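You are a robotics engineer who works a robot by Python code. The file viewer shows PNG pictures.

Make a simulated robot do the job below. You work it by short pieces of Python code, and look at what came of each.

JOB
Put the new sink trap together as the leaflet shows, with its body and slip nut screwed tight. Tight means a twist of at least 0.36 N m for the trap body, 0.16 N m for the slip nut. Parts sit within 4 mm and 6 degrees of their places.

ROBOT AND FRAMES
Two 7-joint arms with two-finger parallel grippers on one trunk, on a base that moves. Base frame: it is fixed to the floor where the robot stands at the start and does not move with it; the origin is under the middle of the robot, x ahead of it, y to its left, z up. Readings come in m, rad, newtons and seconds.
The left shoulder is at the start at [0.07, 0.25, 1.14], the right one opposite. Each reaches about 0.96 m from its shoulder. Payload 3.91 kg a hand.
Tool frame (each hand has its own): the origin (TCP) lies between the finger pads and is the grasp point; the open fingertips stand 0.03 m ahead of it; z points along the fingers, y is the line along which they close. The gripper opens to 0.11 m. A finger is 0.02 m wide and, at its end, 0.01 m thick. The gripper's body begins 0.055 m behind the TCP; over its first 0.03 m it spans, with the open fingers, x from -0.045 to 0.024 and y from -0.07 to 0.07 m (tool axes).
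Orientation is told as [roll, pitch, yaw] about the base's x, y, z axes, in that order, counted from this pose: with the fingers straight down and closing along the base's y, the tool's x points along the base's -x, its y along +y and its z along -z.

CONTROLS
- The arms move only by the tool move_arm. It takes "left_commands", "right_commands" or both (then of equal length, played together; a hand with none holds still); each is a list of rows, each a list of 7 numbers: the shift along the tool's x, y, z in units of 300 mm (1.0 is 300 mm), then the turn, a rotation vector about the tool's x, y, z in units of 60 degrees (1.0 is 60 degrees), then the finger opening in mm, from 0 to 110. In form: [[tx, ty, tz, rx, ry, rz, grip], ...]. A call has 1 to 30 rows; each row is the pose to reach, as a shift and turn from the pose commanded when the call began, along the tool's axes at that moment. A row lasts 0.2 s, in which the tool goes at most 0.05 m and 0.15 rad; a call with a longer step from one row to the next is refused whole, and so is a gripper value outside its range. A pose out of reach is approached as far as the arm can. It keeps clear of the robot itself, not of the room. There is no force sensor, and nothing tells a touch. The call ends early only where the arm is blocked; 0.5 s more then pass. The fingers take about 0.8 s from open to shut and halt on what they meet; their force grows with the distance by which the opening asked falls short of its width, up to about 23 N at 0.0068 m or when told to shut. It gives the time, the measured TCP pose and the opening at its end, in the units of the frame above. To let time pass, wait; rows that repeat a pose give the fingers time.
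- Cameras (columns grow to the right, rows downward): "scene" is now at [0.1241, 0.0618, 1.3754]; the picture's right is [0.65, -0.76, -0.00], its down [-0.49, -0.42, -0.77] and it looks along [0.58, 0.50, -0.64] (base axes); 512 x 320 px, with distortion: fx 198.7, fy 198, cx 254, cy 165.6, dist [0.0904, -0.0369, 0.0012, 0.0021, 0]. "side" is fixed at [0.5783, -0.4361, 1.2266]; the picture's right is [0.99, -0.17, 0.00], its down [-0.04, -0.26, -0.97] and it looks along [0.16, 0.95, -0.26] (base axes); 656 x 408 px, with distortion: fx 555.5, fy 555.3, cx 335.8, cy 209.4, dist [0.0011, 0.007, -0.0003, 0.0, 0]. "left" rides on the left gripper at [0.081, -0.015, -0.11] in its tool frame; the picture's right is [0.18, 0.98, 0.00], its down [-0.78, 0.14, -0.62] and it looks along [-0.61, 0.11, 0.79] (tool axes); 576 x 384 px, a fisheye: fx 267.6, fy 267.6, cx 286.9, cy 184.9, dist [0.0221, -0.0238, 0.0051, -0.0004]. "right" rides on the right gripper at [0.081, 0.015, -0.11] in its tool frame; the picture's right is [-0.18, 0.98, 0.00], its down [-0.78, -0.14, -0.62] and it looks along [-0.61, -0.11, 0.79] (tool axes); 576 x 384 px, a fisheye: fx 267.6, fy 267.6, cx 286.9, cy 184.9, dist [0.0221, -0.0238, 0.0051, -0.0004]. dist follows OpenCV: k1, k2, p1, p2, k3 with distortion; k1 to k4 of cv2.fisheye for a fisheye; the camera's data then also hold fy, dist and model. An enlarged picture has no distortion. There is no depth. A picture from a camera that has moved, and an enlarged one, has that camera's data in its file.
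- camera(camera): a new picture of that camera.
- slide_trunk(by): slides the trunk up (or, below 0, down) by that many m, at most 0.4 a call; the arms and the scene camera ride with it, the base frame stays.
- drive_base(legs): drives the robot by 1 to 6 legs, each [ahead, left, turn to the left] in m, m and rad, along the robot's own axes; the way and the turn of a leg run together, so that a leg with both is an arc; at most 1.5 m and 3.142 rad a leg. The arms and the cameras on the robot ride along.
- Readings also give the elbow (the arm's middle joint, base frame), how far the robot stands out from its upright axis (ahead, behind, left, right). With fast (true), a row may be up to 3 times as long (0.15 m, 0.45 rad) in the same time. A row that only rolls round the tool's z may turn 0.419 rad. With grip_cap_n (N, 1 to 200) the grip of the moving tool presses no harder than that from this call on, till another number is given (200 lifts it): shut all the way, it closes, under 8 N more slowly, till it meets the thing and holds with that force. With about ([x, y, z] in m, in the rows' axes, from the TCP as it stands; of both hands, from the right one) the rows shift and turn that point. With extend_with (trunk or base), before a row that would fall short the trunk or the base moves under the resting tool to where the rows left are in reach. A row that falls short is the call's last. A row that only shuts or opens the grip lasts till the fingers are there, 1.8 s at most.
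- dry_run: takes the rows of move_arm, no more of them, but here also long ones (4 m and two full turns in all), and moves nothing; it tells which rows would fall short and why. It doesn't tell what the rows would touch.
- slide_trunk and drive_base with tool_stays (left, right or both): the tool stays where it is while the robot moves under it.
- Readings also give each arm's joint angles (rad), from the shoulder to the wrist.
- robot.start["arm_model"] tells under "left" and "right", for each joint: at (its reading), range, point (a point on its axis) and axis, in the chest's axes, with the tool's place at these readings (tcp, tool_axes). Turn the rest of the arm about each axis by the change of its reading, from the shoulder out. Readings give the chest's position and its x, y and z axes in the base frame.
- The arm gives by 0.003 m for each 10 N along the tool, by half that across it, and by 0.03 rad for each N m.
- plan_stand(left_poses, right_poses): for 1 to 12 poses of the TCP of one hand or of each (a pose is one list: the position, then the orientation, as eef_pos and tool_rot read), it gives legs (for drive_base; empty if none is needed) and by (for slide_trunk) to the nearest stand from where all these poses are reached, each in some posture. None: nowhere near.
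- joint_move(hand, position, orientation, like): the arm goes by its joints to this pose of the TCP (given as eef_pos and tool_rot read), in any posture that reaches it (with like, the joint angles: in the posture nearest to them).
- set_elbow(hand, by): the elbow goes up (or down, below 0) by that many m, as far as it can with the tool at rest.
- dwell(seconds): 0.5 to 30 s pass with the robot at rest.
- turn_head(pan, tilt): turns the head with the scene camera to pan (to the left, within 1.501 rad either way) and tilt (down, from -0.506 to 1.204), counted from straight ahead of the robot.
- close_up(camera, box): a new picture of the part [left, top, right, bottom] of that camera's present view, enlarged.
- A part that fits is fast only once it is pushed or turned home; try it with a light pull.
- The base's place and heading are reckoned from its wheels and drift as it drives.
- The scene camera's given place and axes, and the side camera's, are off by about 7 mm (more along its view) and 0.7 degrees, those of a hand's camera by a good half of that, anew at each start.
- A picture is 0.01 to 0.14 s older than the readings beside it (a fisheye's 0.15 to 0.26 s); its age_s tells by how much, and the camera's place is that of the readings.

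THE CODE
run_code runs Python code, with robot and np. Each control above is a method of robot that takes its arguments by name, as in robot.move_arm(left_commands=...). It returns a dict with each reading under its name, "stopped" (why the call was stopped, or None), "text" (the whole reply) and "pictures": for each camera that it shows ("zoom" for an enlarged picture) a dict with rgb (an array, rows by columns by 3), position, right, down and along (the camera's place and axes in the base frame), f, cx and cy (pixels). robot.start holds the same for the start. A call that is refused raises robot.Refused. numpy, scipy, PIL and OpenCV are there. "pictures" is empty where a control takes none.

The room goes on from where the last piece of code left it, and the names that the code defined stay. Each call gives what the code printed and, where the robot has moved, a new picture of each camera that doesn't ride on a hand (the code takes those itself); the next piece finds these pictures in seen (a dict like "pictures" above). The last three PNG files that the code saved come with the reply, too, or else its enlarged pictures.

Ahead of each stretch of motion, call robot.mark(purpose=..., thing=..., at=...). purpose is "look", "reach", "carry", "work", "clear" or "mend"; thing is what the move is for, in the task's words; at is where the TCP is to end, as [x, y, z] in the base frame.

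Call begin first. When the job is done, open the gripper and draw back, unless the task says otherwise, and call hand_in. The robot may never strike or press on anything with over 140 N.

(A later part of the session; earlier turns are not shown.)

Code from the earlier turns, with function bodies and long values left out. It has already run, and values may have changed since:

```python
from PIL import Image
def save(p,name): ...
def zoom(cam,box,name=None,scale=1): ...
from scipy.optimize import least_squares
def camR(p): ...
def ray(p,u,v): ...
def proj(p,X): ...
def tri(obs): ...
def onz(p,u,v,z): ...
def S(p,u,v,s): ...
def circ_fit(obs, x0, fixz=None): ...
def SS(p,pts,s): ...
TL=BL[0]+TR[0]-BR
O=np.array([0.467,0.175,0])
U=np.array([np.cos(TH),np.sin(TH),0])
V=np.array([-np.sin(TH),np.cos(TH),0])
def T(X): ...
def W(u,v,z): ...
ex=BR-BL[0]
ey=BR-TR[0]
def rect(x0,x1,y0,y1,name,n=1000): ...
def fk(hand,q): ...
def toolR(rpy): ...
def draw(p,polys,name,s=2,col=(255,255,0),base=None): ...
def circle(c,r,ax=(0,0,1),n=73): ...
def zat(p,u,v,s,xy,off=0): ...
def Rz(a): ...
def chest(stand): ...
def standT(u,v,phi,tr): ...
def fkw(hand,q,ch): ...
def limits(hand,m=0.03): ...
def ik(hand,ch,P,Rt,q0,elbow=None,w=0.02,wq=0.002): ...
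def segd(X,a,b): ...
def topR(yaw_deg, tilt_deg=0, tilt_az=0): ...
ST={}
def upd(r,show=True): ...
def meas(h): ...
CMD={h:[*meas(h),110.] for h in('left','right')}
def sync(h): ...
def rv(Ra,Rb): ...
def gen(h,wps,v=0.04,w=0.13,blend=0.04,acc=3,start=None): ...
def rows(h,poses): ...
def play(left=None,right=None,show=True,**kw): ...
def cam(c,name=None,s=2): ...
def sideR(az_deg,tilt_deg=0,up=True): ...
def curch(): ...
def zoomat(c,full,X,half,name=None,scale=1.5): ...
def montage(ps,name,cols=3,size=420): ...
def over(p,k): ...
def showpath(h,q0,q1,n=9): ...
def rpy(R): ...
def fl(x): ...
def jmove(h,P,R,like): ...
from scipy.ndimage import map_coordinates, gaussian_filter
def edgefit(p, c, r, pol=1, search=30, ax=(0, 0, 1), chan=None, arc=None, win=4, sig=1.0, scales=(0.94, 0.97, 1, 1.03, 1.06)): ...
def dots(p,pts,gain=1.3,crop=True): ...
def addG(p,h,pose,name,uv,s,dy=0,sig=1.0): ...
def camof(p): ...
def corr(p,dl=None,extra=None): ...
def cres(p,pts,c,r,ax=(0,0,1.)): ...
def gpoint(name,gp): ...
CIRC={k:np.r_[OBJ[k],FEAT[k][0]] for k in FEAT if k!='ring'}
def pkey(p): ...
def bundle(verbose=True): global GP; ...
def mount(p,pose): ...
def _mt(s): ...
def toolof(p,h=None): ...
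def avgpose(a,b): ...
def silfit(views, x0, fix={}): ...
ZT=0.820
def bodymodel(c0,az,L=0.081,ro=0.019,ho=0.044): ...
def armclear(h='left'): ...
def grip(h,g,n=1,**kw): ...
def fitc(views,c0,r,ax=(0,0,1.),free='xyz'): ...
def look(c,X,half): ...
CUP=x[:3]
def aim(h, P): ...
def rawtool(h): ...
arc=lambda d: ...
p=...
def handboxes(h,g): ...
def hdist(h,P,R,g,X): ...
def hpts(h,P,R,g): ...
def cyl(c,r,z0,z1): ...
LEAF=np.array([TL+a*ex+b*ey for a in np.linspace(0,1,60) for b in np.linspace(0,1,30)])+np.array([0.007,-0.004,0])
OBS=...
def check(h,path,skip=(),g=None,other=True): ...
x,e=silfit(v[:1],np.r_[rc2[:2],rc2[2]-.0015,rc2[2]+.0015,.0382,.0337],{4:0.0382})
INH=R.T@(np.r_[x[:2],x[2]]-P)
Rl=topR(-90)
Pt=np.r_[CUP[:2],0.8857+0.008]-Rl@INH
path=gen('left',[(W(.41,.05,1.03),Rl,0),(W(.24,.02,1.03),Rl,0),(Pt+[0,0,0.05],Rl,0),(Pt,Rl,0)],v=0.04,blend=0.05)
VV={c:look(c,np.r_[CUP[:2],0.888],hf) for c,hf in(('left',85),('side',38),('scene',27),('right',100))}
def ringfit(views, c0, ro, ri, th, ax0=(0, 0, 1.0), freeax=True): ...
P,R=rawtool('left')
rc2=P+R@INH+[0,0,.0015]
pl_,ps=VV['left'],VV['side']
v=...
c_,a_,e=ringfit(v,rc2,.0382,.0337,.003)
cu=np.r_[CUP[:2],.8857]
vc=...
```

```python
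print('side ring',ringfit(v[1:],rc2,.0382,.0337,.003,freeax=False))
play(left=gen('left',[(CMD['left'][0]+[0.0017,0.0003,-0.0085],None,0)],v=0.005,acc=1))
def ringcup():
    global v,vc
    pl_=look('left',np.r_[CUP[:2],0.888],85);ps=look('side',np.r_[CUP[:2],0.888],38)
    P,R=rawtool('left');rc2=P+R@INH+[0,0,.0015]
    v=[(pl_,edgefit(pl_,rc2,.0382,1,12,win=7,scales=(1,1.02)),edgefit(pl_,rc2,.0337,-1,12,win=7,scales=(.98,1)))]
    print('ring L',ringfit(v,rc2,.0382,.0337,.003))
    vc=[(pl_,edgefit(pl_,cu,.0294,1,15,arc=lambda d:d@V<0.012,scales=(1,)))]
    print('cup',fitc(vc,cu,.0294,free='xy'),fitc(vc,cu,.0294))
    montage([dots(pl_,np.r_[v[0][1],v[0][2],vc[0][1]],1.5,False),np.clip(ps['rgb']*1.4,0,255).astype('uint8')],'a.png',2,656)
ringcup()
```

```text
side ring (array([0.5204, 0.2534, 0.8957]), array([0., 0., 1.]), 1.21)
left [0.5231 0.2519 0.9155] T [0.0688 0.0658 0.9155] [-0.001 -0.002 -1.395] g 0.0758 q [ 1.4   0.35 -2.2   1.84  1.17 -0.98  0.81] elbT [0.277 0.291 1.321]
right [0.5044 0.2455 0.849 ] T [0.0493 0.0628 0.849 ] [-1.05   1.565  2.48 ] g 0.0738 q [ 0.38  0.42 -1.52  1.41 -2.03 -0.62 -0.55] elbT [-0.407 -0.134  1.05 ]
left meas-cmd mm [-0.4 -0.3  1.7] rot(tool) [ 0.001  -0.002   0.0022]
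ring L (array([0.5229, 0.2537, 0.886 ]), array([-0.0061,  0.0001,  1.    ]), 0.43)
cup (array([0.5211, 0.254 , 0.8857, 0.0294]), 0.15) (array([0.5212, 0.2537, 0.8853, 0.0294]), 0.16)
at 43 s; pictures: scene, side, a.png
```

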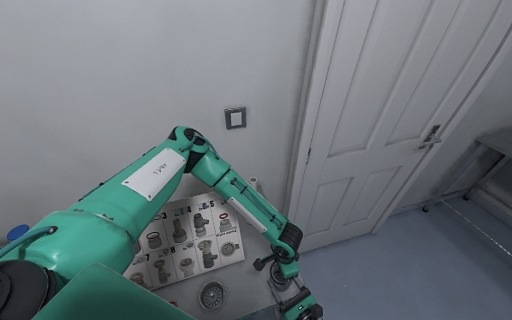

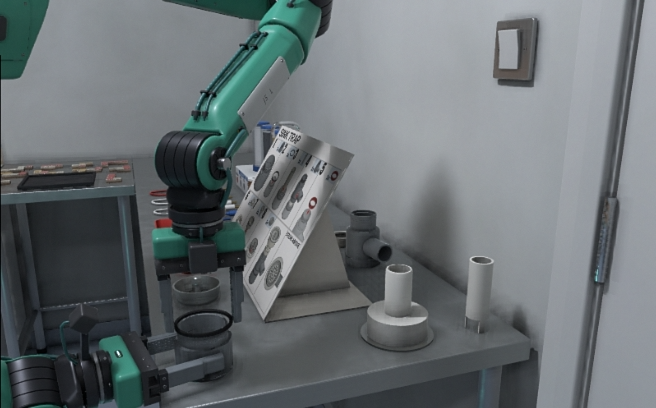

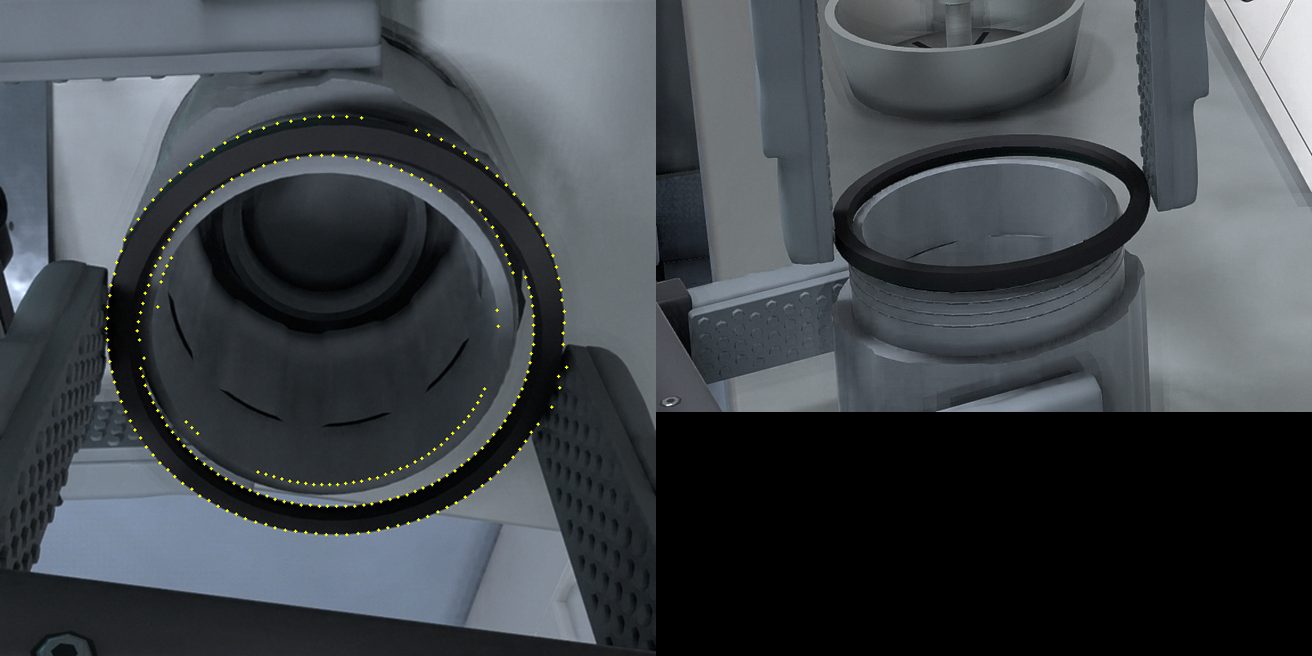

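```python
play(left=gen('left',[(CMD['left'][0]+[-0.0015,0.0001,0],None,0),(CMD['left'][0]+[-0.0015,0.0001,-0.002],None,0)],v=0.002,acc=1,blend=0.0005))
ringcup()
```

```text
left [0.5232 0.2532 0.913 ] T [0.0692 0.067  0.913 ] [-0.001 -0.002 -1.395] g 0.0758 q [ 1.39  0.35 -2.2   1.83  1.16 -0.98  0.81] elbT [0.272 0.29  1.317]
right [0.5045 0.2455 0.849 ] T [0.0494 0.0627 0.849 ] [-1.023  1.566  2.506] g 0.0738 q [ 0.38  0.42 -1.52  1.41 -2.03 -0.62 -0.55] elbT [-0.407 -0.134  1.05 ]
left meas-cmd mm [1.2 0.9 1.2] rot(tool) [ 0.001  -0.002   0.0022]
ring L (array([0.5242, 0.2541, 0.8844]), array([0.001 , 0.0067, 1.    ]), 0.48)
cup (array([0.5235, 0.2536, 0.8857, 0.0294]), 0.21) (array([0.5234, 0.2538, 0.8859, 0.0294]), 0.17)
at 44 s; pictures: scene, side, a.png
```

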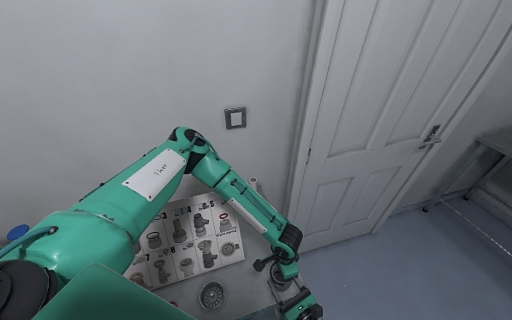

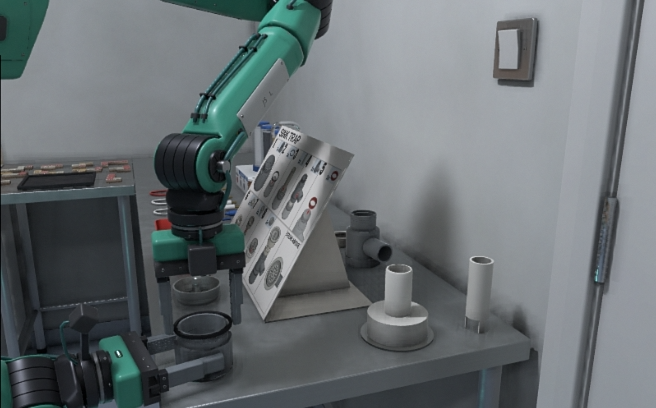

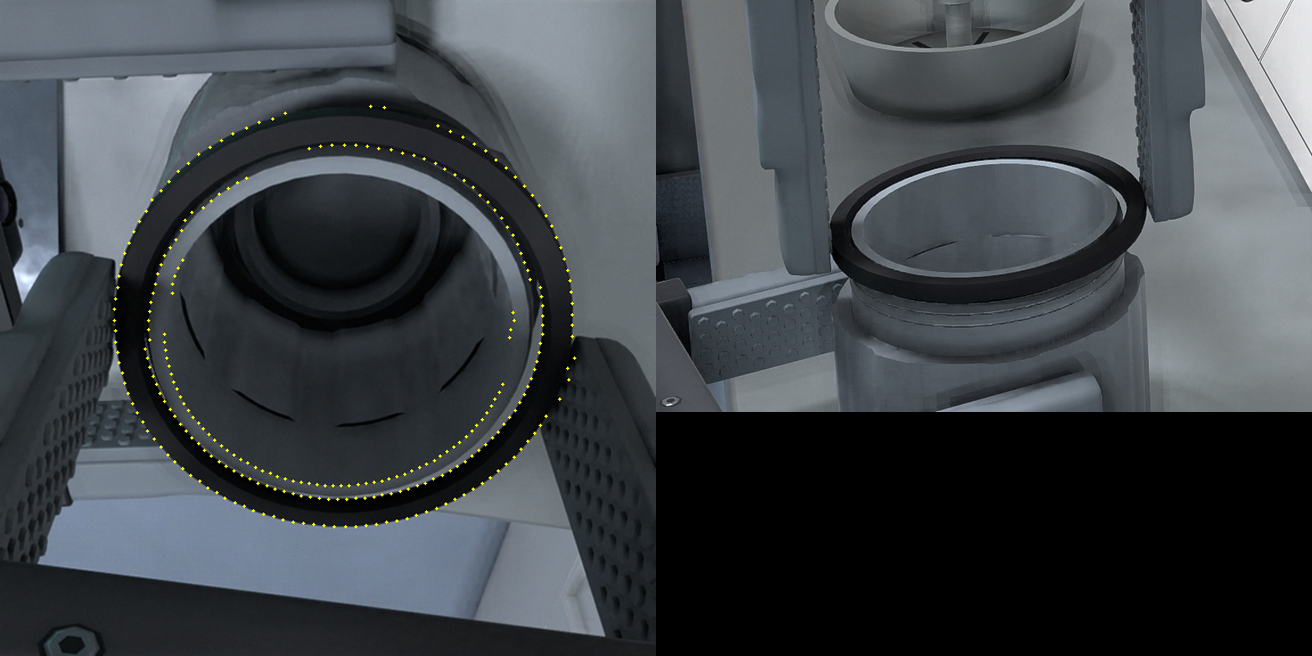

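```python
P0=CMD['left'][0].copy()
play(left=gen('left',[(P0+[-0.0006,-0.0003,-0.002],None,0),(P0+[-0.0007,-0.0004,-0.018],None,0)],v=0.003,acc=1,blend=0.001))
ringcup()
```

```text
left [0.5202 0.2521 0.8962] T [0.066  0.0665 0.8962] [-0.001 -0.002 -1.395] g 0.0758 q [ 1.36  0.34 -2.2   1.8   1.14 -0.96  0.81] elbT [0.269 0.29  1.302]
right [0.504  0.2454 0.8489] T [0.0489 0.0627 0.8489] [-1.095  1.565  2.434] g 0.0738 q [ 0.38  0.42 -1.52  1.41 -2.03 -0.62 -0.55] elbT [-0.41  -0.132  1.052]
left meas-cmd mm [-1.1  0.2  2.4] rot(tool) [ 0.001  -0.002   0.0022]
ring L (array([0.521 , 0.254 , 0.8688]), array([ 0.0524, -0.086 ,  0.9949]), 2.61)
cup (array([0.5218, 0.2537, 0.8857, 0.0294]), 0.27) (array([0.522 , 0.2533, 0.8852, 0.0294]), 0.25)
at 45 s; pictures: scene, side, a.png
```

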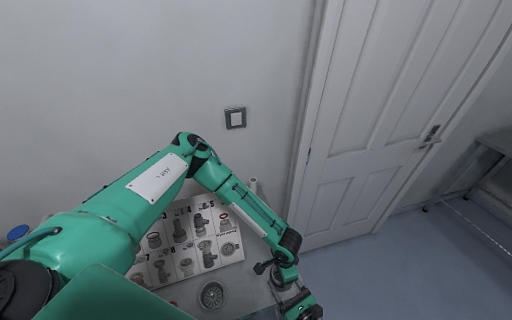

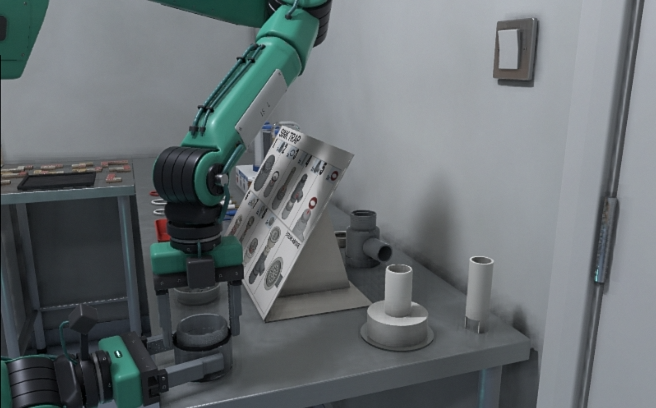

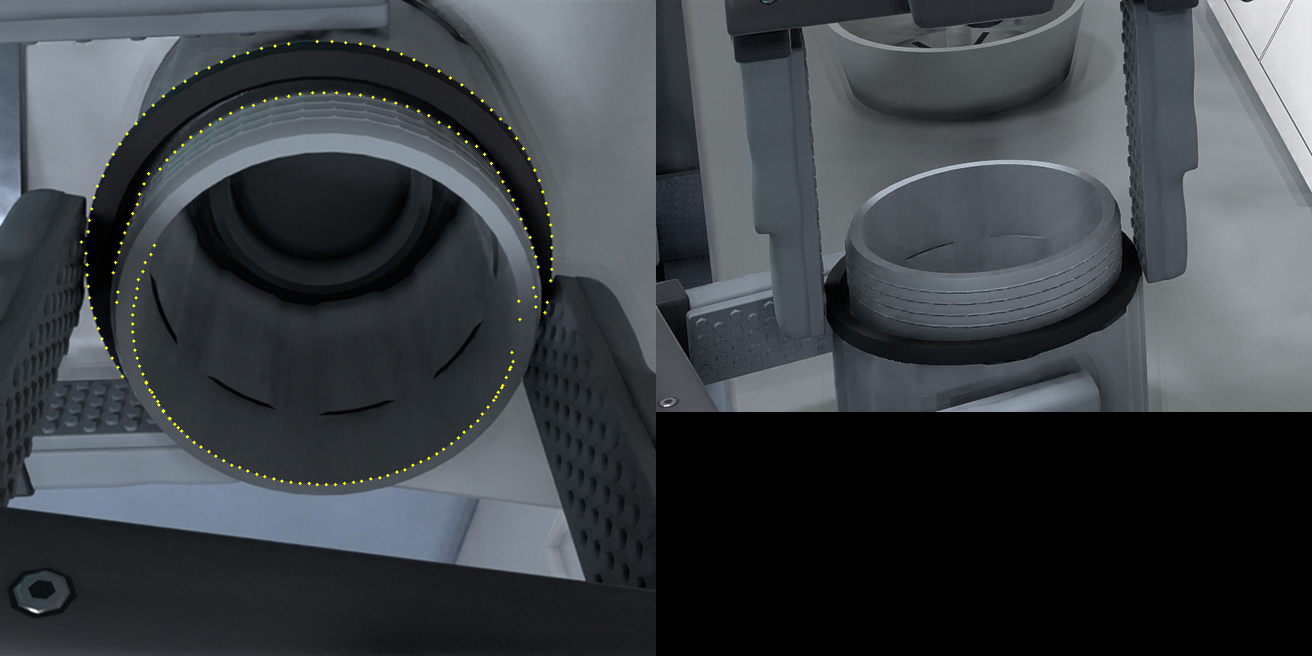

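```python
print('socket')
pl_=vc[0][0]
for r_,pol in((.019,1),(.022,-1)):
    pts=edgefit(pl_,np.r_[CUP[:2],0.83],r_,pol,15,arc=lambda d:d@V<-0.002,scales=(.9,.95,1,1.05,1.1));
    for z in(0.824,0.828,0.832): print(r_,fitc([(pl_,pts)],np.r_[CUP[:2],z],r_,free='xyr'))
Rt_=topR(-10,15,-10);tubec=np.r_[CIRC['tube'][:2],0.918];Pg=tubec-Rt_[:,2]*0.014
robot.mark(purpose='clear',thing='O-ring',at=fl(CMD['left'][0]+[0,0,0.09]))
grip('left',92,grip_cap_n=200)
P0=CMD['left'][0].copy()
path=gen('left',[(P0+[0,0,0.07],None,92),(W(.15,.04,1.03),topR(-65),80),(W(.36,.03,1.04),Rt_,65),(Pg+[0,0,0.06]-0.008*U,Rt_,62)],blend=0.04)
check('left',path)
check('left',gen('left',[(Pg,Rt_,60)],start=path[-1]),skip=('tube',))
```

```text
socket
0.019 (array([0.5218, 0.2533, 0.824 , 0.0186]), 0.16)
0.019 (array([0.5212, 0.2548, 0.828 , 0.0182]), 0.16)
0.019 (array([0.5206, 0.2564, 0.832 , 0.0178]), 0.16)
0.022 (array([0.5231, 0.2502, 0.824 , 0.0231]), 0.16)
0.022 (array([0.5225, 0.2518, 0.828 , 0.0226]), 0.16)
0.022 (array([0.5218, 0.2535, 0.832 , 0.0221]), 0.16)
19 rows {'leaf': 0.069, 'drain': 0.071, 'tube': 0.03, 'body': 0.223, 'strainer': 0.166, 'switch': 0.07, 'other': 0.01, 'wall': 0.051, 'table': 0.05} every row is in reach
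4 rows {'leaf': 0.102, 'drain': 0.07, 'body': 0.203, 'strainer': 0.341, 'switch': 0.071, 'other': 0.287, 'wall': 0.043, 'table': 0.079} every row is in reach
at 46 s; pictures: scene, side
```

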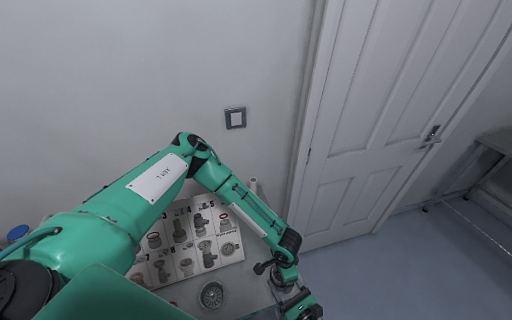

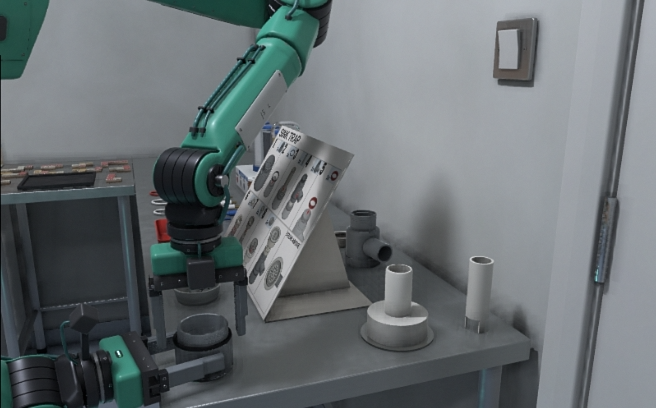

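```python
robot.mark(purpose='reach',thing='dip tube',at=fl(Pg))
play(left=path);print(armclear())
tt=CIRC['tube'][:3]
vs=[]
for c,hf in(('left',50),('side',36)):
    p=look(c,tt,hf);vs.append((p,edgefit(p,tt,.0149,1,25)))
print(fitc(vs,tt,.0149),fitc(vs[:1],tt,.0149,free='xy'),CIRC['tube'])
print('outer',fitc([(vs[0][0],edgefit(vs[0][0],tt,.018,-1,25,arc=lambda d:d@U>0))],tt,.018,free='xyr'))
ims=[dots(*q,crop=False) for q in vs]
cu=np.r_[CUP[:2],.8857];vc=[]
for c,hf in(('side',36),('scene',27),('right',100)):
    p=look(c,cu-[0,0,.01],hf);vc.append((p,edgefit(p,cu,.0294,1,25)));ims.append(dots(*vc[-1],crop=False));print(c,fitc(vc[-1:],cu,.0294,free='xy'))
print(fitc(vc,cu,.0294))
montage(ims,'a.png',3,480)
```

```text
left [0.9235 0.3014 0.9924] T [0.4717 0.0436 0.9924] [ 0.    -0.262  0.   ] g 0.0621 q [ 1.46  0.54 -2.02  1.1   1.44 -0.97  1.23] elbT [0.3   0.363 1.348]
right [0.5048 0.246  0.849 ] T [0.0498 0.0632 0.849 ] [-0.95   1.566  2.579] g 0.0738 q [ 0.38  0.42 -1.52  1.41 -2.03 -0.62 -0.56] elbT [-0.409 -0.134  1.048]
left meas-cmd mm [-1.   0.1  0.9] rot(tool) [ 0.0009 -0.0002  0.0034]
0.157
(array([0.9365, 0.3018, 0.9344, 0.0149]), 1.14) (array([0.9369, 0.3019, 0.9339, 0.0149]), 1.18) [0.9359 0.3027 0.9339 0.0149]
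outer (array([0.937 , 0.3019, 0.9339, 0.0181]), 0.1)
side (array([0.5216, 0.2546, 0.8857, 0.0294]), 0.19)
scene (array([0.5217, 0.2547, 0.8857, 0.0294]), 0.13)
right (array([0.5204, 0.2552, 0.8857, 0.0294]), 2.03)
(array([0.5216, 0.2555, 0.8852, 0.0294]), 0.64)
at 51 s; pictures: scene, side, a.png
```

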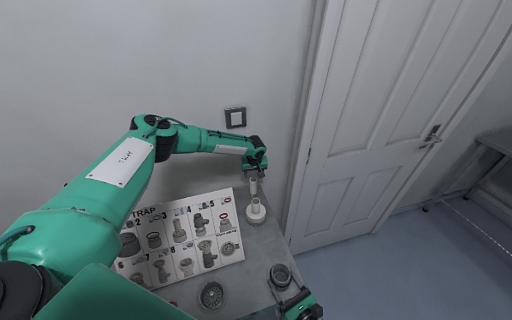

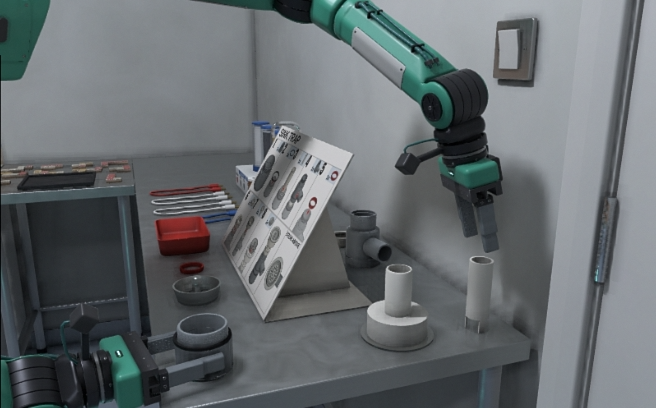

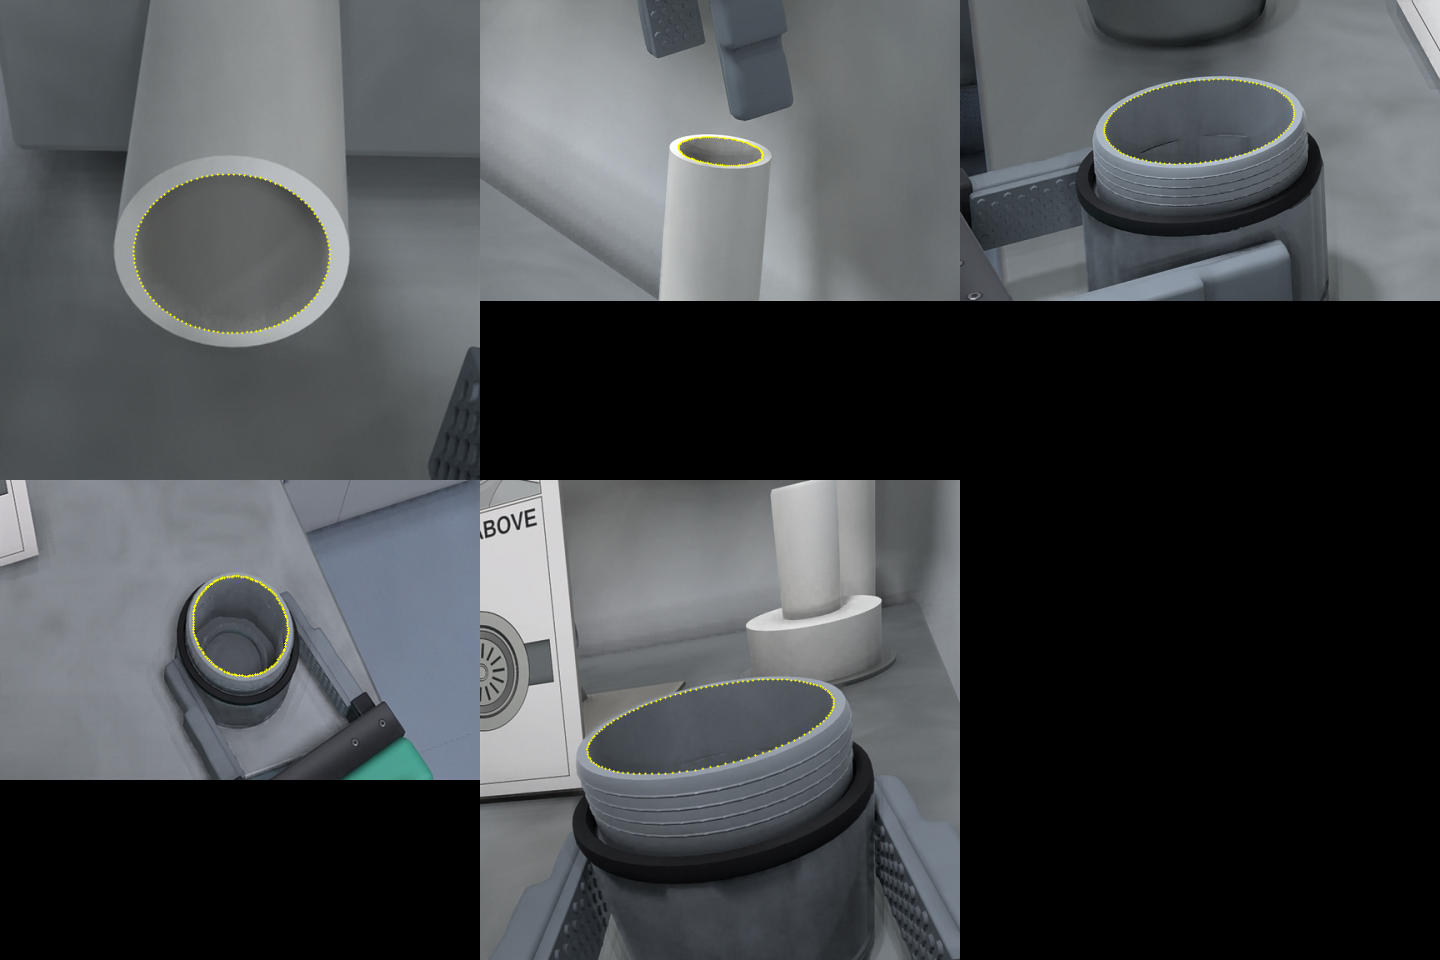

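```python
CUP=np.array([0.5216,0.2546,0.8857])
tubec=np.array([0.9364,0.3021,0.918]);Pg=tubec-Rt_[:,2]*0.014
robot.mark(purpose='reach',thing='dip tube',at=fl(Pg))
play(left=gen('left',[(Pg+[0.0005,0,-0.0005],Rt_,46)],v=0.018))
p=look('left',tt,60);pts=edgefit(p,tt,.0149,1,25);x,e=fitc([(p,pts)],tt,.0149);P,R=rawtool('left');print('tube top in tool',R.T@(x[:3]-P),e)
Image.fromarray(dots(p,pts,crop=False)).save('a.png')
if abs((R.T@(x[:3]-P))[1])<0.0025:
    grip('left',0);print('width',ST['left_grip_width'])
```

```text
left [0.9329 0.3021 0.93  ] T [0.481  0.0426 0.93  ] [ 0.001 -0.262  0.009] g 0.0459 q [ 1.34  0.47 -2.01  0.92  1.45 -0.89  1.16] elbT [0.287 0.339 1.308]
right [0.5048 0.246  0.849 ] T [0.0498 0.0632 0.849 ] [-0.958  1.565  2.569] g 0.0738 q [ 0.38  0.42 -1.53  1.4  -2.03 -0.62 -0.55] elbT [-0.409 -0.134  1.052]
left meas-cmd mm [-0.4  0.  -1. ] rot(tool) [-0.0024 -0.0002 -0.0053]
tube top in tool [-0.0029  0.0009 -0.0021] 0.25
width 0.0351
at 54 s; pictures: scene, side, a.png
```

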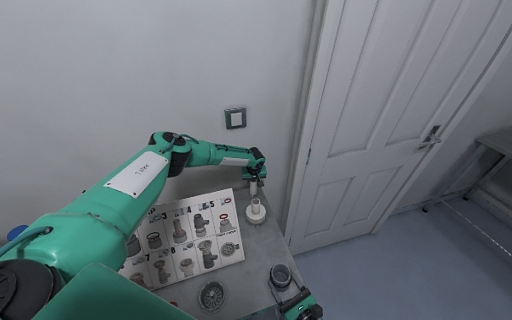

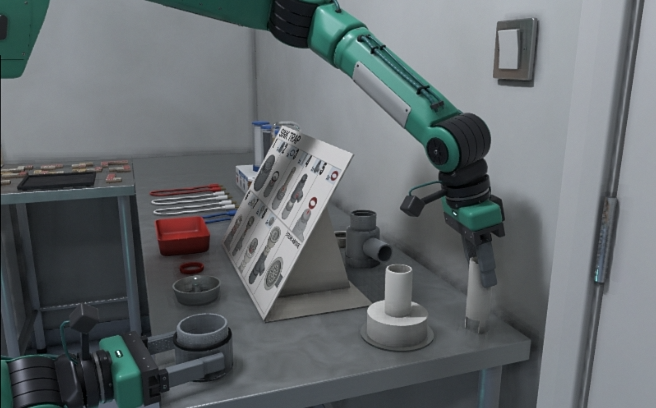

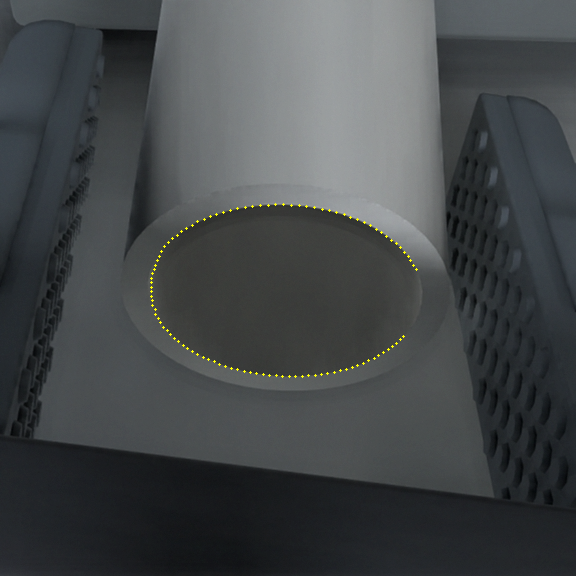

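```python
P0=CMD['left'][0].copy();off=np.r_[P0[:2]-tubec[:2],P0[2]-ZT]
Pt=np.r_[CUP[:2],0.892]+off
path=gen('left',[(P0+[0,0,0.04],None,0),(W(.44,.025,1.05),None,0),(W(.35,.02,1.075),None,0),(Pt+[0,0,0.05]+U*0.02,None,0),(Pt,None,0)],v=0.038,blend=0.035)
check('left',path,skip=('tube',))
OBS.pop('tube')
robot.mark(purpose='carry',thing='dip tube',at=fl(np.r_[CUP[:2],0.824]+off))
play(left=path)
VV={c:look(c,np.r_[CUP[:2],z],hf) for c,hf,z in(('left',80,.95),('side',62,.945),('scene',27,.92),('right',100,.89))}
montage([p['rgb'] for p in VV.values()],'a.png',2,640)
```

```text
18 rows {'leaf': 0.087, 'drain': 0.076, 'body': 0.206, 'strainer': 0.2, 'switch': 0.071, 'other': 0.097, 'wall': 0.042, 'table': 0.085} every row is in reach
left [0.52   0.2568 1.0021] T [0.0666 0.0711 1.0021] [ 0.002 -0.261  0.009] g 0.0351 q [ 1.48  0.35 -2.1   2.06  1.01 -1.33  2.43] elbT [0.275 0.286 1.351]
right [0.5045 0.2455 0.849 ] T [0.0494 0.0627 0.849 ] [-1.033  1.564  2.496] g 0.0738 q [ 0.38  0.42 -1.53  1.4  -2.03 -0.62 -0.55] elbT [-0.409 -0.134  1.052]
left meas-cmd mm [ 1.5  2.2 -0.9] rot(tool) [-0.0034  0.0008 -0.0053]
at 58 s; pictures: scene, side, a.png
```

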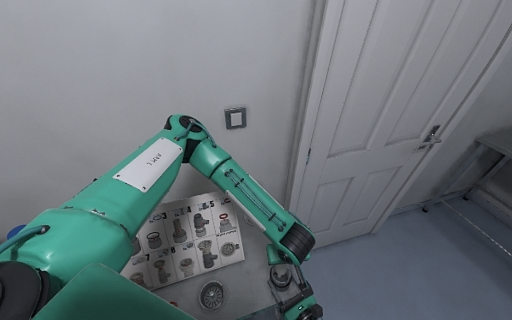

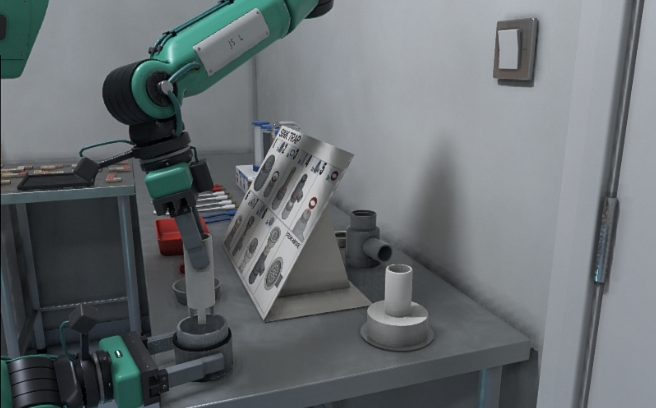

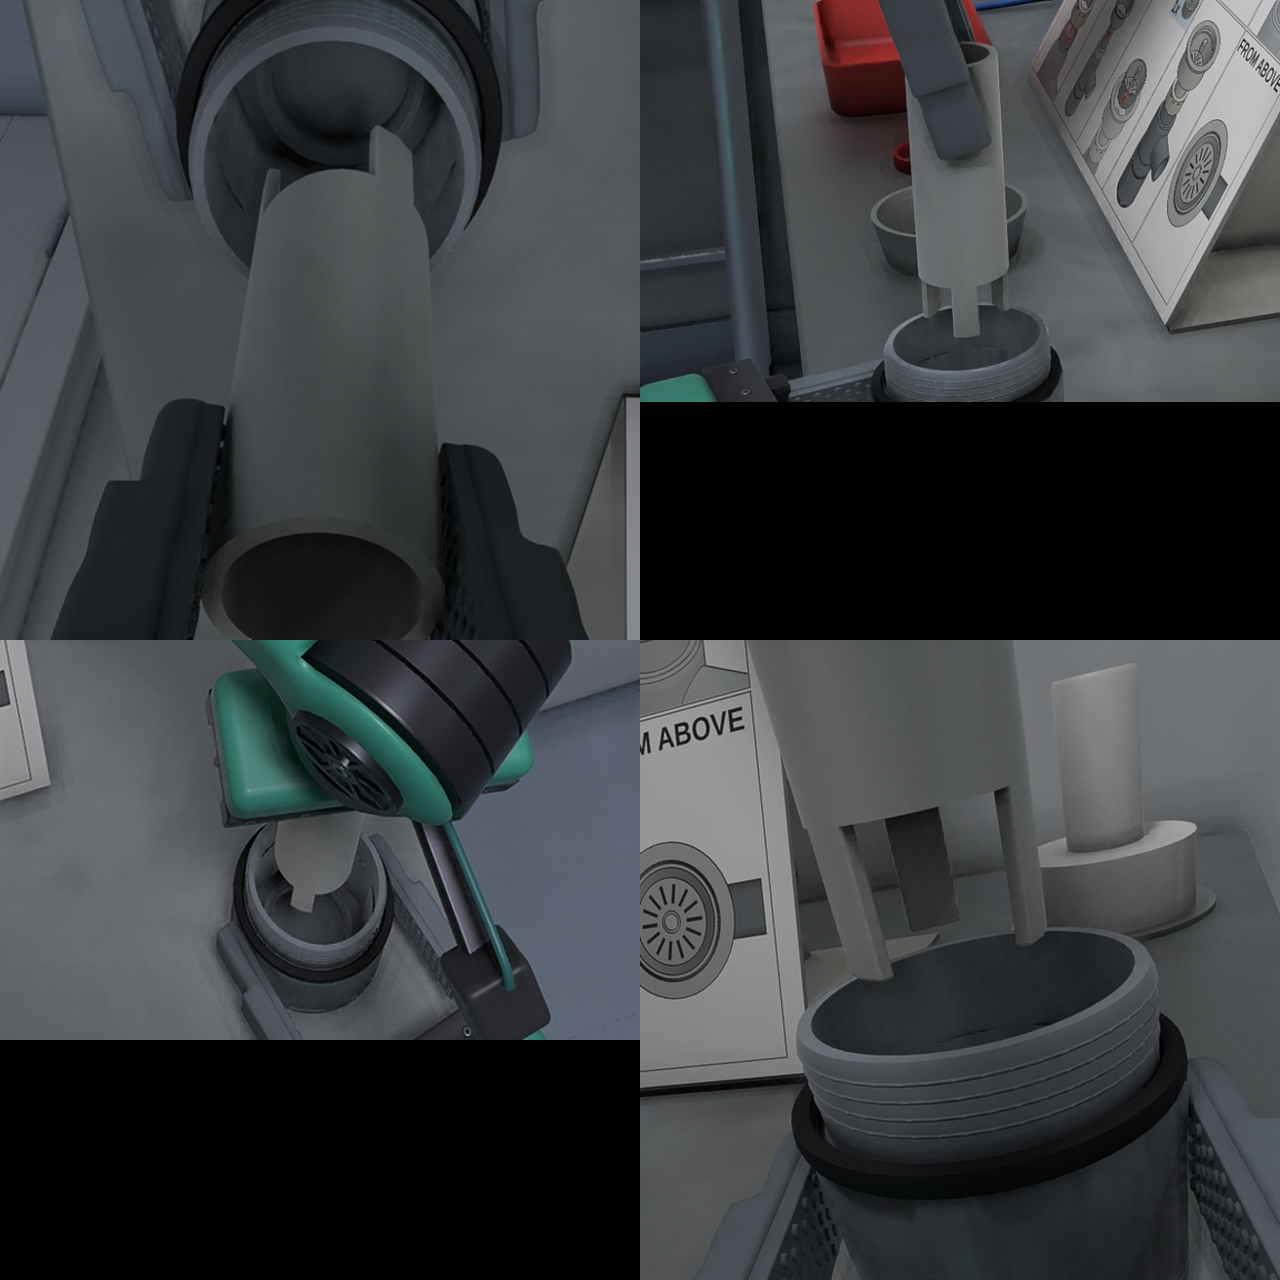

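```python
def register(p,c,r,pol=1,arc=None,search=15):
    # turn the picture's pose slightly so that the reference circle fits
    pts=edgefit(p,c,r,pol,search,arc=arc,scales=(.985,1,1.015))
    def mk(x):
        R=camR(p);return {**p,'position':p['position']+R@np.array([x[0],x[1],x[2]])}
    s=least_squares(lambda x:np.r_[cres(mk(x),pts,np.array(c),r),x[2]/0.0005],np.zeros(3),loss='soft_l1',x_scale=1e-3)
    q=mk(s.x);q['regpts']=pts;q['reg']=(s.x*1000).round(1),round(float(np.sqrt(np.median(s.fun**2))),2);return q
def sil(p,c,ax,r,t0,t1,win=14,n=30,pol=None,sides=(-1,1)):
    g=gaussian_filter(np.log(p['rgb'].astype(float)+20),(1,1,0));H,Wd=g.shape[:2];ax=np.array(ax,float);out=[]
    for sg in sides:
        X=np.array(c)+np.linspace(t0,t1,n)[:,None]*ax
        d=np.array(c)-p['position'];d-=ax*(d@ax);D=np.linalg.norm(d);d/=D;s=np.cross(ax,d)
        uv=proj(p,X+sg*s*r*np.sqrt(1-(r/D)**2)-d*r*r/D);t=uv[-1]-uv[0];t/=np.linalg.norm(t);nn=np.array([t[1],-t[0]])
        ok=(uv[:,0]>win)&(uv[:,0]<Wd-win)&(uv[:,1]>4)&(uv[:,1]<H-4);uv=uv[ok]
        if len(uv)<4: continue
        ds=np.arange(-win,win+.01,.2);q=uv[:,None]+ds[None,:,None]*nn
        Rr=sum((map_coordinates(g[...,k],[(q+nn)[...,1],(q+nn)[...,0]],order=1)-map_coordinates(g[...,k],[(q-nn)[...,1],(q-nn)[...,0]],order=1))**2 for k in range(3))**.5
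        Rc=np.minimum(Rr,0.15);best=(-1,)
        for sl_ in range(-30,31,2):
            sh=np.round(np.linspace(-sl_,sl_,len(uv))).astype(int);sc_=np.mean([np.roll(Rc[i],-sh[i]) for i in range(len(uv))],0)
            if sc_.max()>best[0]: best=(sc_.max(),sc_.argmax()+sh)
        for i,j in enumerate(best[1]):
            a,b=max(0,j-6),min(len(ds),j+7)
            if b-a<5: continue
            k=a+Rr[i,a:b].argmax()
            if Rr[i,k]>0.04 and a<k<b-1: out.append(q[i,k])
    return np.array(out).reshape(-1,2)
def lres(p,pts,c,ax,r):
    d=np.c_[(pts[:,0]-p['cx'])/p['f'],(pts[:,1]-p['cy'])/p['f'],np.ones(len(pts))]@camR(p).T
    n=np.cross(d,ax);n/=np.linalg.norm(n,axis=1)[:,None];return (np.abs(n@(c-p['position']))-r)*1000/0.15
def axisfit(views,c0,r,prior=0.02,freer=True):
    def res(x):
        ax=np.array([x[2],x[3],1]);ax/=np.linalg.norm(ax);c=np.array([x[0],x[1],c0[2]])
        return np.concatenate([lres(p,pts,c,ax,r+x[4]) for p,pts in views if len(pts)]+[x[2:4]/prior,[x[4]/(0.001 if freer else 1e-6)]])
    s=least_squares(res,np.r_[c0[:2],0,0,0],loss='soft_l1',x_scale=1e-3)
    return s.x[:2],s.x[2:4],round(r+s.x[4],4),round(float(np.sqrt(np.median(s.fun**2))*0.15),2)
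ps=look('side',np.r_[CUP[:2],.92],50)
vs=[]
for p,t0_,t1_,wn in((ps,.915,.965,14),(VV['right'],.915,.95,25),(VV['left'],.915,.98,20)):
    q=register(p,CUP,.0294);pts=sil(q,np.r_[CUP[:2],0],(0,0,1),.018,t0_,t1_,wn);vs.append((q,pts));print(q['cam'],q['reg'],len(pts))
xy,tl,r_,e=axisfit(vs,np.r_[CUP[:2],0.892],.018);print('feet offset mm',(xy-CUP[:2])*1000,'tilt',tl,r_,e)
print(axisfit(vs[:2],np.r_[CUP[:2],0.892],.018))
montage([dots(q,np.r_[pts,q['regpts']],1.4,False) for q,pts in vs],'a.png',3,500)
```

```text
side (array([ 0.4, -0.3,  0.1]), 0.16) 42
right (array([ 0.6, -0.3, -1.4]), 0.12) 25
left (array([-0.9, -0.7, -0.6]), 0.15) 50
feet offset mm [-0.2468  2.9384] tilt [ 0.007  -0.0092] 0.0181 0.13
(array([0.5216, 0.2578]), array([ 0.0023, -0.006 ]), np.float64(0.0181), 0.04)
at 58 s; pictures: a.png
```

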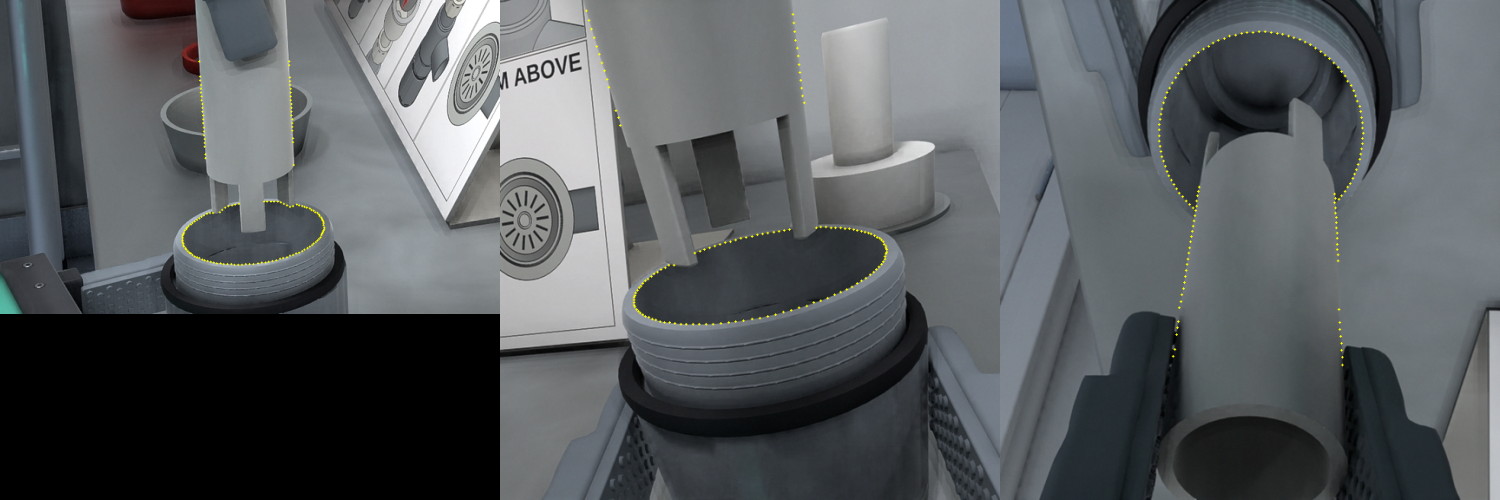

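```python
P0=CMD['left'][0].copy()
play(left=gen('left',[(P0+[0.0001,-0.003,-0.02],None,0),(P0+[0.0001,-0.003,-0.056],None,0)],v=0.012,blend=0.01))
def tubecheck(zf):
    global vs
    vs=[]
    for c,hf,zc,t0_,t1_,wn in(('side',38,.90,.876,.915,12),('right',100,.89,.885,.935,22)):
        p=look(c,np.r_[CUP[:2],zc],hf)
        d0=p['position']-CUP;d0[2]=0;d0/=np.linalg.norm(d0)
        q=register(p,CUP,.0294,arc=lambda d:d@d0>-0.015);pts=sil(q,np.r_[CUP[:2],0],(0,0,1),.018,t0_,t1_,wn);vs.append((q,pts));print(q['cam'],q['reg'],len(pts))
    xy,tl,r_,e=axisfit(vs,np.r_[CUP[:2],zf],.018);print('feet offset mm',(xy-CUP[:2])*1000,'tilt',tl,r_,e)
    xy,tl,r_,e=axisfit(vs,np.r_[CUP[:2],0.90],.018);print('offset at 0.90 mm',(xy-CUP[:2])*1000)
    montage([dots(q,np.r_[pts,q['regpts']],1.4,False) for q,pts in vs],'a.png',2,656)
tubecheck(0.836)
```

```text
left [0.5193 0.2518 0.9476] T [0.0651 0.0663 0.9476] [ 0.002 -0.261  0.009] g 0.0351 q [ 1.38  0.31 -2.14  1.96  0.93 -1.27  2.43] elbT [0.267 0.273 1.313]
right [0.5044 0.2454 0.849 ] T [0.0493 0.0627 0.849 ] [-1.045  1.564  2.488] g 0.0738 q [ 0.38  0.42 -1.52  1.41 -2.03 -0.62 -0.55] elbT [-0.404 -0.133  1.051]
left meas-cmd mm [0.7 0.2 0.6] rot(tool) [-0.0034  0.0008 -0.0053]
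side (array([ 0.3, -0.3,  0.4]), 0.13) 30
right (array([ 0.5, -0.3, -1.2]), 0.09) 41
feet offset mm [-0.088  -2.0035] tilt [0.0029 0.002 ] 0.018 0.05
offset at 0.90 mm [ 0.0997 -1.8779]
at 60 s; pictures: scene, side, a.png
```

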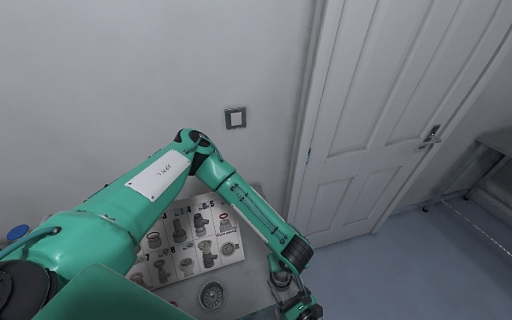

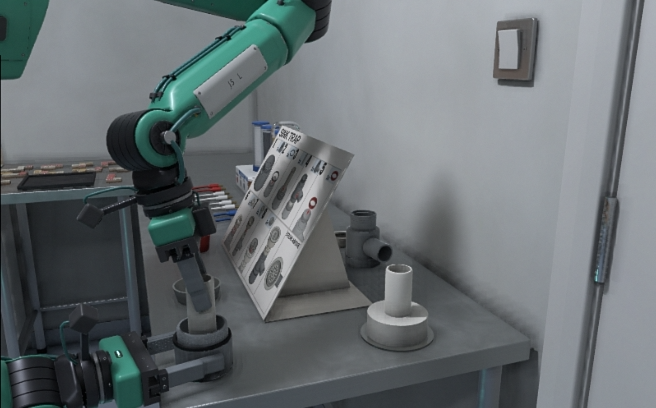

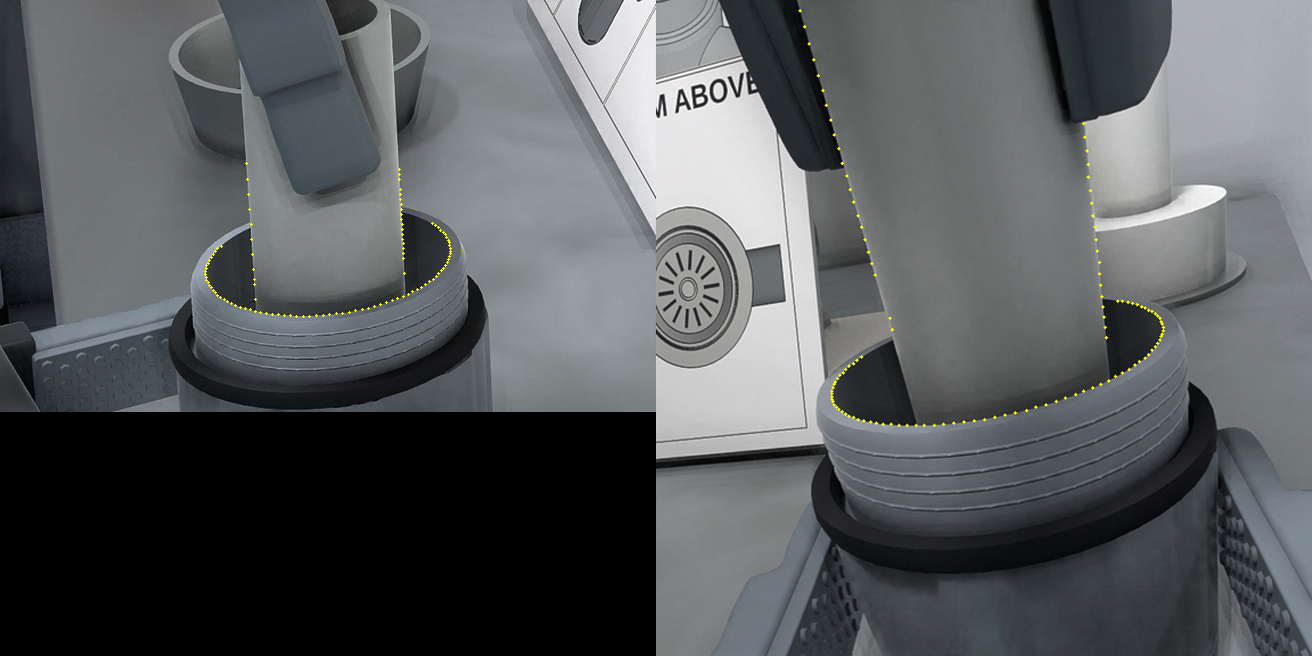

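```python
P0=CMD['left'][0].copy()
play(left=gen('left',[(P0+[0.0,0.0019,0],None,0),(P0+[0.0,0.0019,-0.0035],None,0)],v=0.002,blend=0.0005,acc=1))
tubecheck(0.833)
```

```text
left [0.5189 0.2544 0.9437] T [0.0651 0.069  0.9437] [ 0.002 -0.261  0.009] g 0.0351 q [ 1.38  0.31 -2.14  1.95  0.92 -1.27  2.43] elbT [0.267 0.28  1.314]
right [0.5045 0.2455 0.8491] T [0.0494 0.0627 0.8491] [-1.059  1.566  2.472] g 0.0738 q [ 0.38  0.42 -1.52  1.41 -2.03 -0.62 -0.55] elbT [-0.404 -0.133  1.051]
left meas-cmd mm [0.3 0.9 0.2] rot(tool) [-0.0034  0.0008 -0.0053]
side (array([ 0.2, -0.2,  0.4]), 0.14) 33
right (array([ 0.5, -0.2, -1.2]), 0.07) 45
feet offset mm [-0.2977  0.3067] tilt [0.0015 0.0016] 0.018 0.04
offset at 0.90 mm [-0.1988  0.4111]
at 61 s; pictures: scene, side, a.png
```

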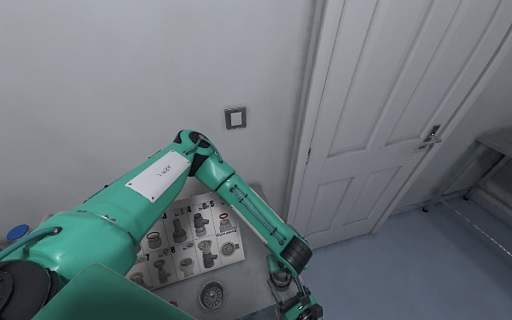

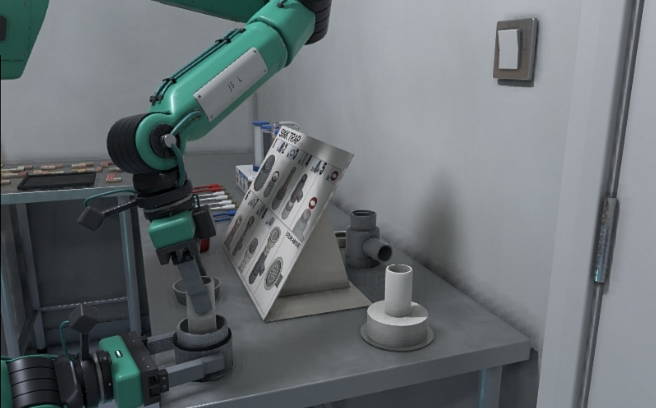

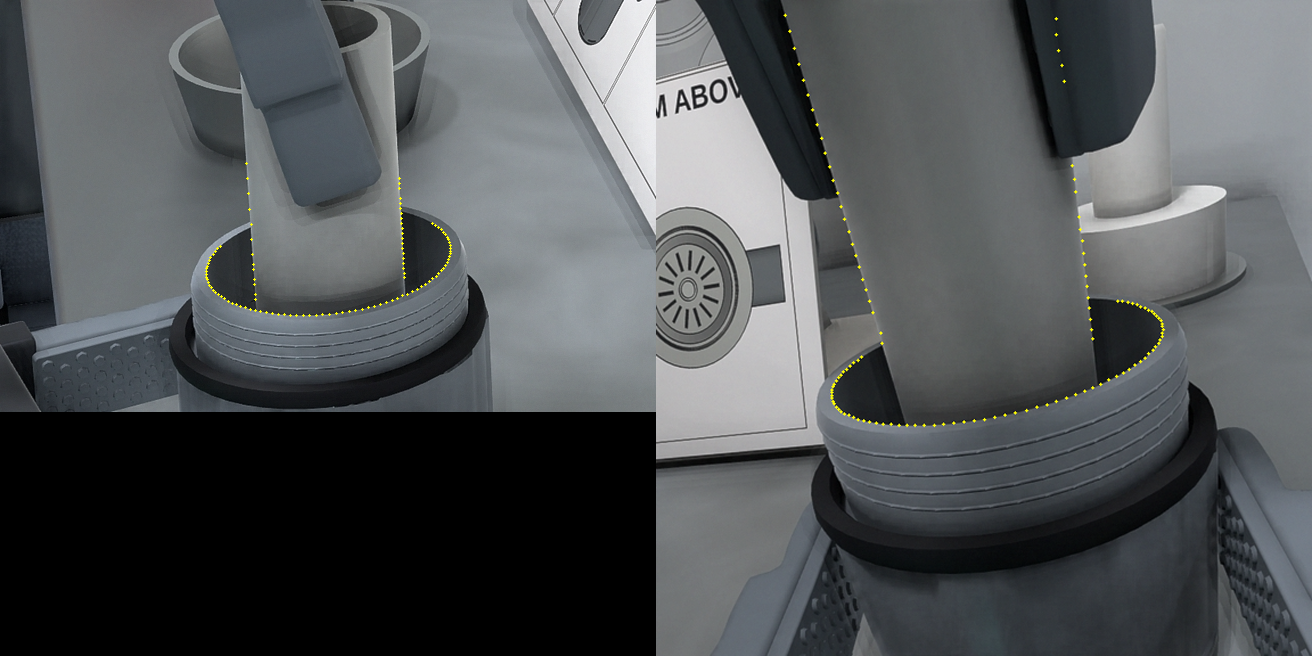

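```python
P0=CMD['left'][0].copy()
play(left=gen('left',[(P0+[0.0002,-0.0002,-0.0125],None,0)],v=0.0025,acc=1))
tubecheck(0.824)
def tubetop():
    p=look('side',np.r_[CUP[:2],.93],36);tt=np.r_[CUP[:2],0.938]
    pts=edgefit(p,tt,.0149,1,14,arc=lambda d:d@U>0.003,scales=(1,));x,e=fitc([(p,pts)],tt,.0149,free='xz');print('tube top',x,e);Image.fromarray(dots(p,pts,crop=False)).save('b.png')
    p=look('left',tt,50);pts=edgefit(p,tt,.0149,1,25);x,e=fitc([(p,pts)],tt,.0149);P,R=rawtool('left');print('tube top in tool',R.T@(x[:3]-P),e,x)
tubetop()
```

```text
left [0.5185 0.2525 0.9348] T [0.0644 0.0672 0.9348] [ 0.005 -0.264  0.003] g 0.0351 q [ 1.37  0.3  -2.16  1.94  0.92 -1.26  2.43] elbT [0.265 0.277 1.308]
right [0.5041 0.2454 0.8488] T [0.049  0.0627 0.8488] [-1.359  1.566  2.174] g 0.0738 q [ 0.38  0.42 -1.53  1.41 -2.03 -0.62 -0.55] elbT [-0.404 -0.133  1.051]
left meas-cmd mm [-0.3 -0.8  3.8] rot(tool) [-0.0049 -0.0022  0.0005]
side (array([ 0.6, -0.4,  0.4]), 0.17) 35
right (array([ 0.6, -0.7, -1. ]), 0.12) 35
feet offset mm [-0.3574  0.2976] tilt [0.0017 0.0032] 0.018 0.05
offset at 0.90 mm [-0.229   0.5399]
tube top [0.5205 0.2546 0.9383 0.0149] 0.17
tube top in tool [-0.0032 -0.     -0.0025] 0.41 [0.5211 0.254  0.9392 0.0149]
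at 63 s; pictures: scene, side, a.png, b.png
```

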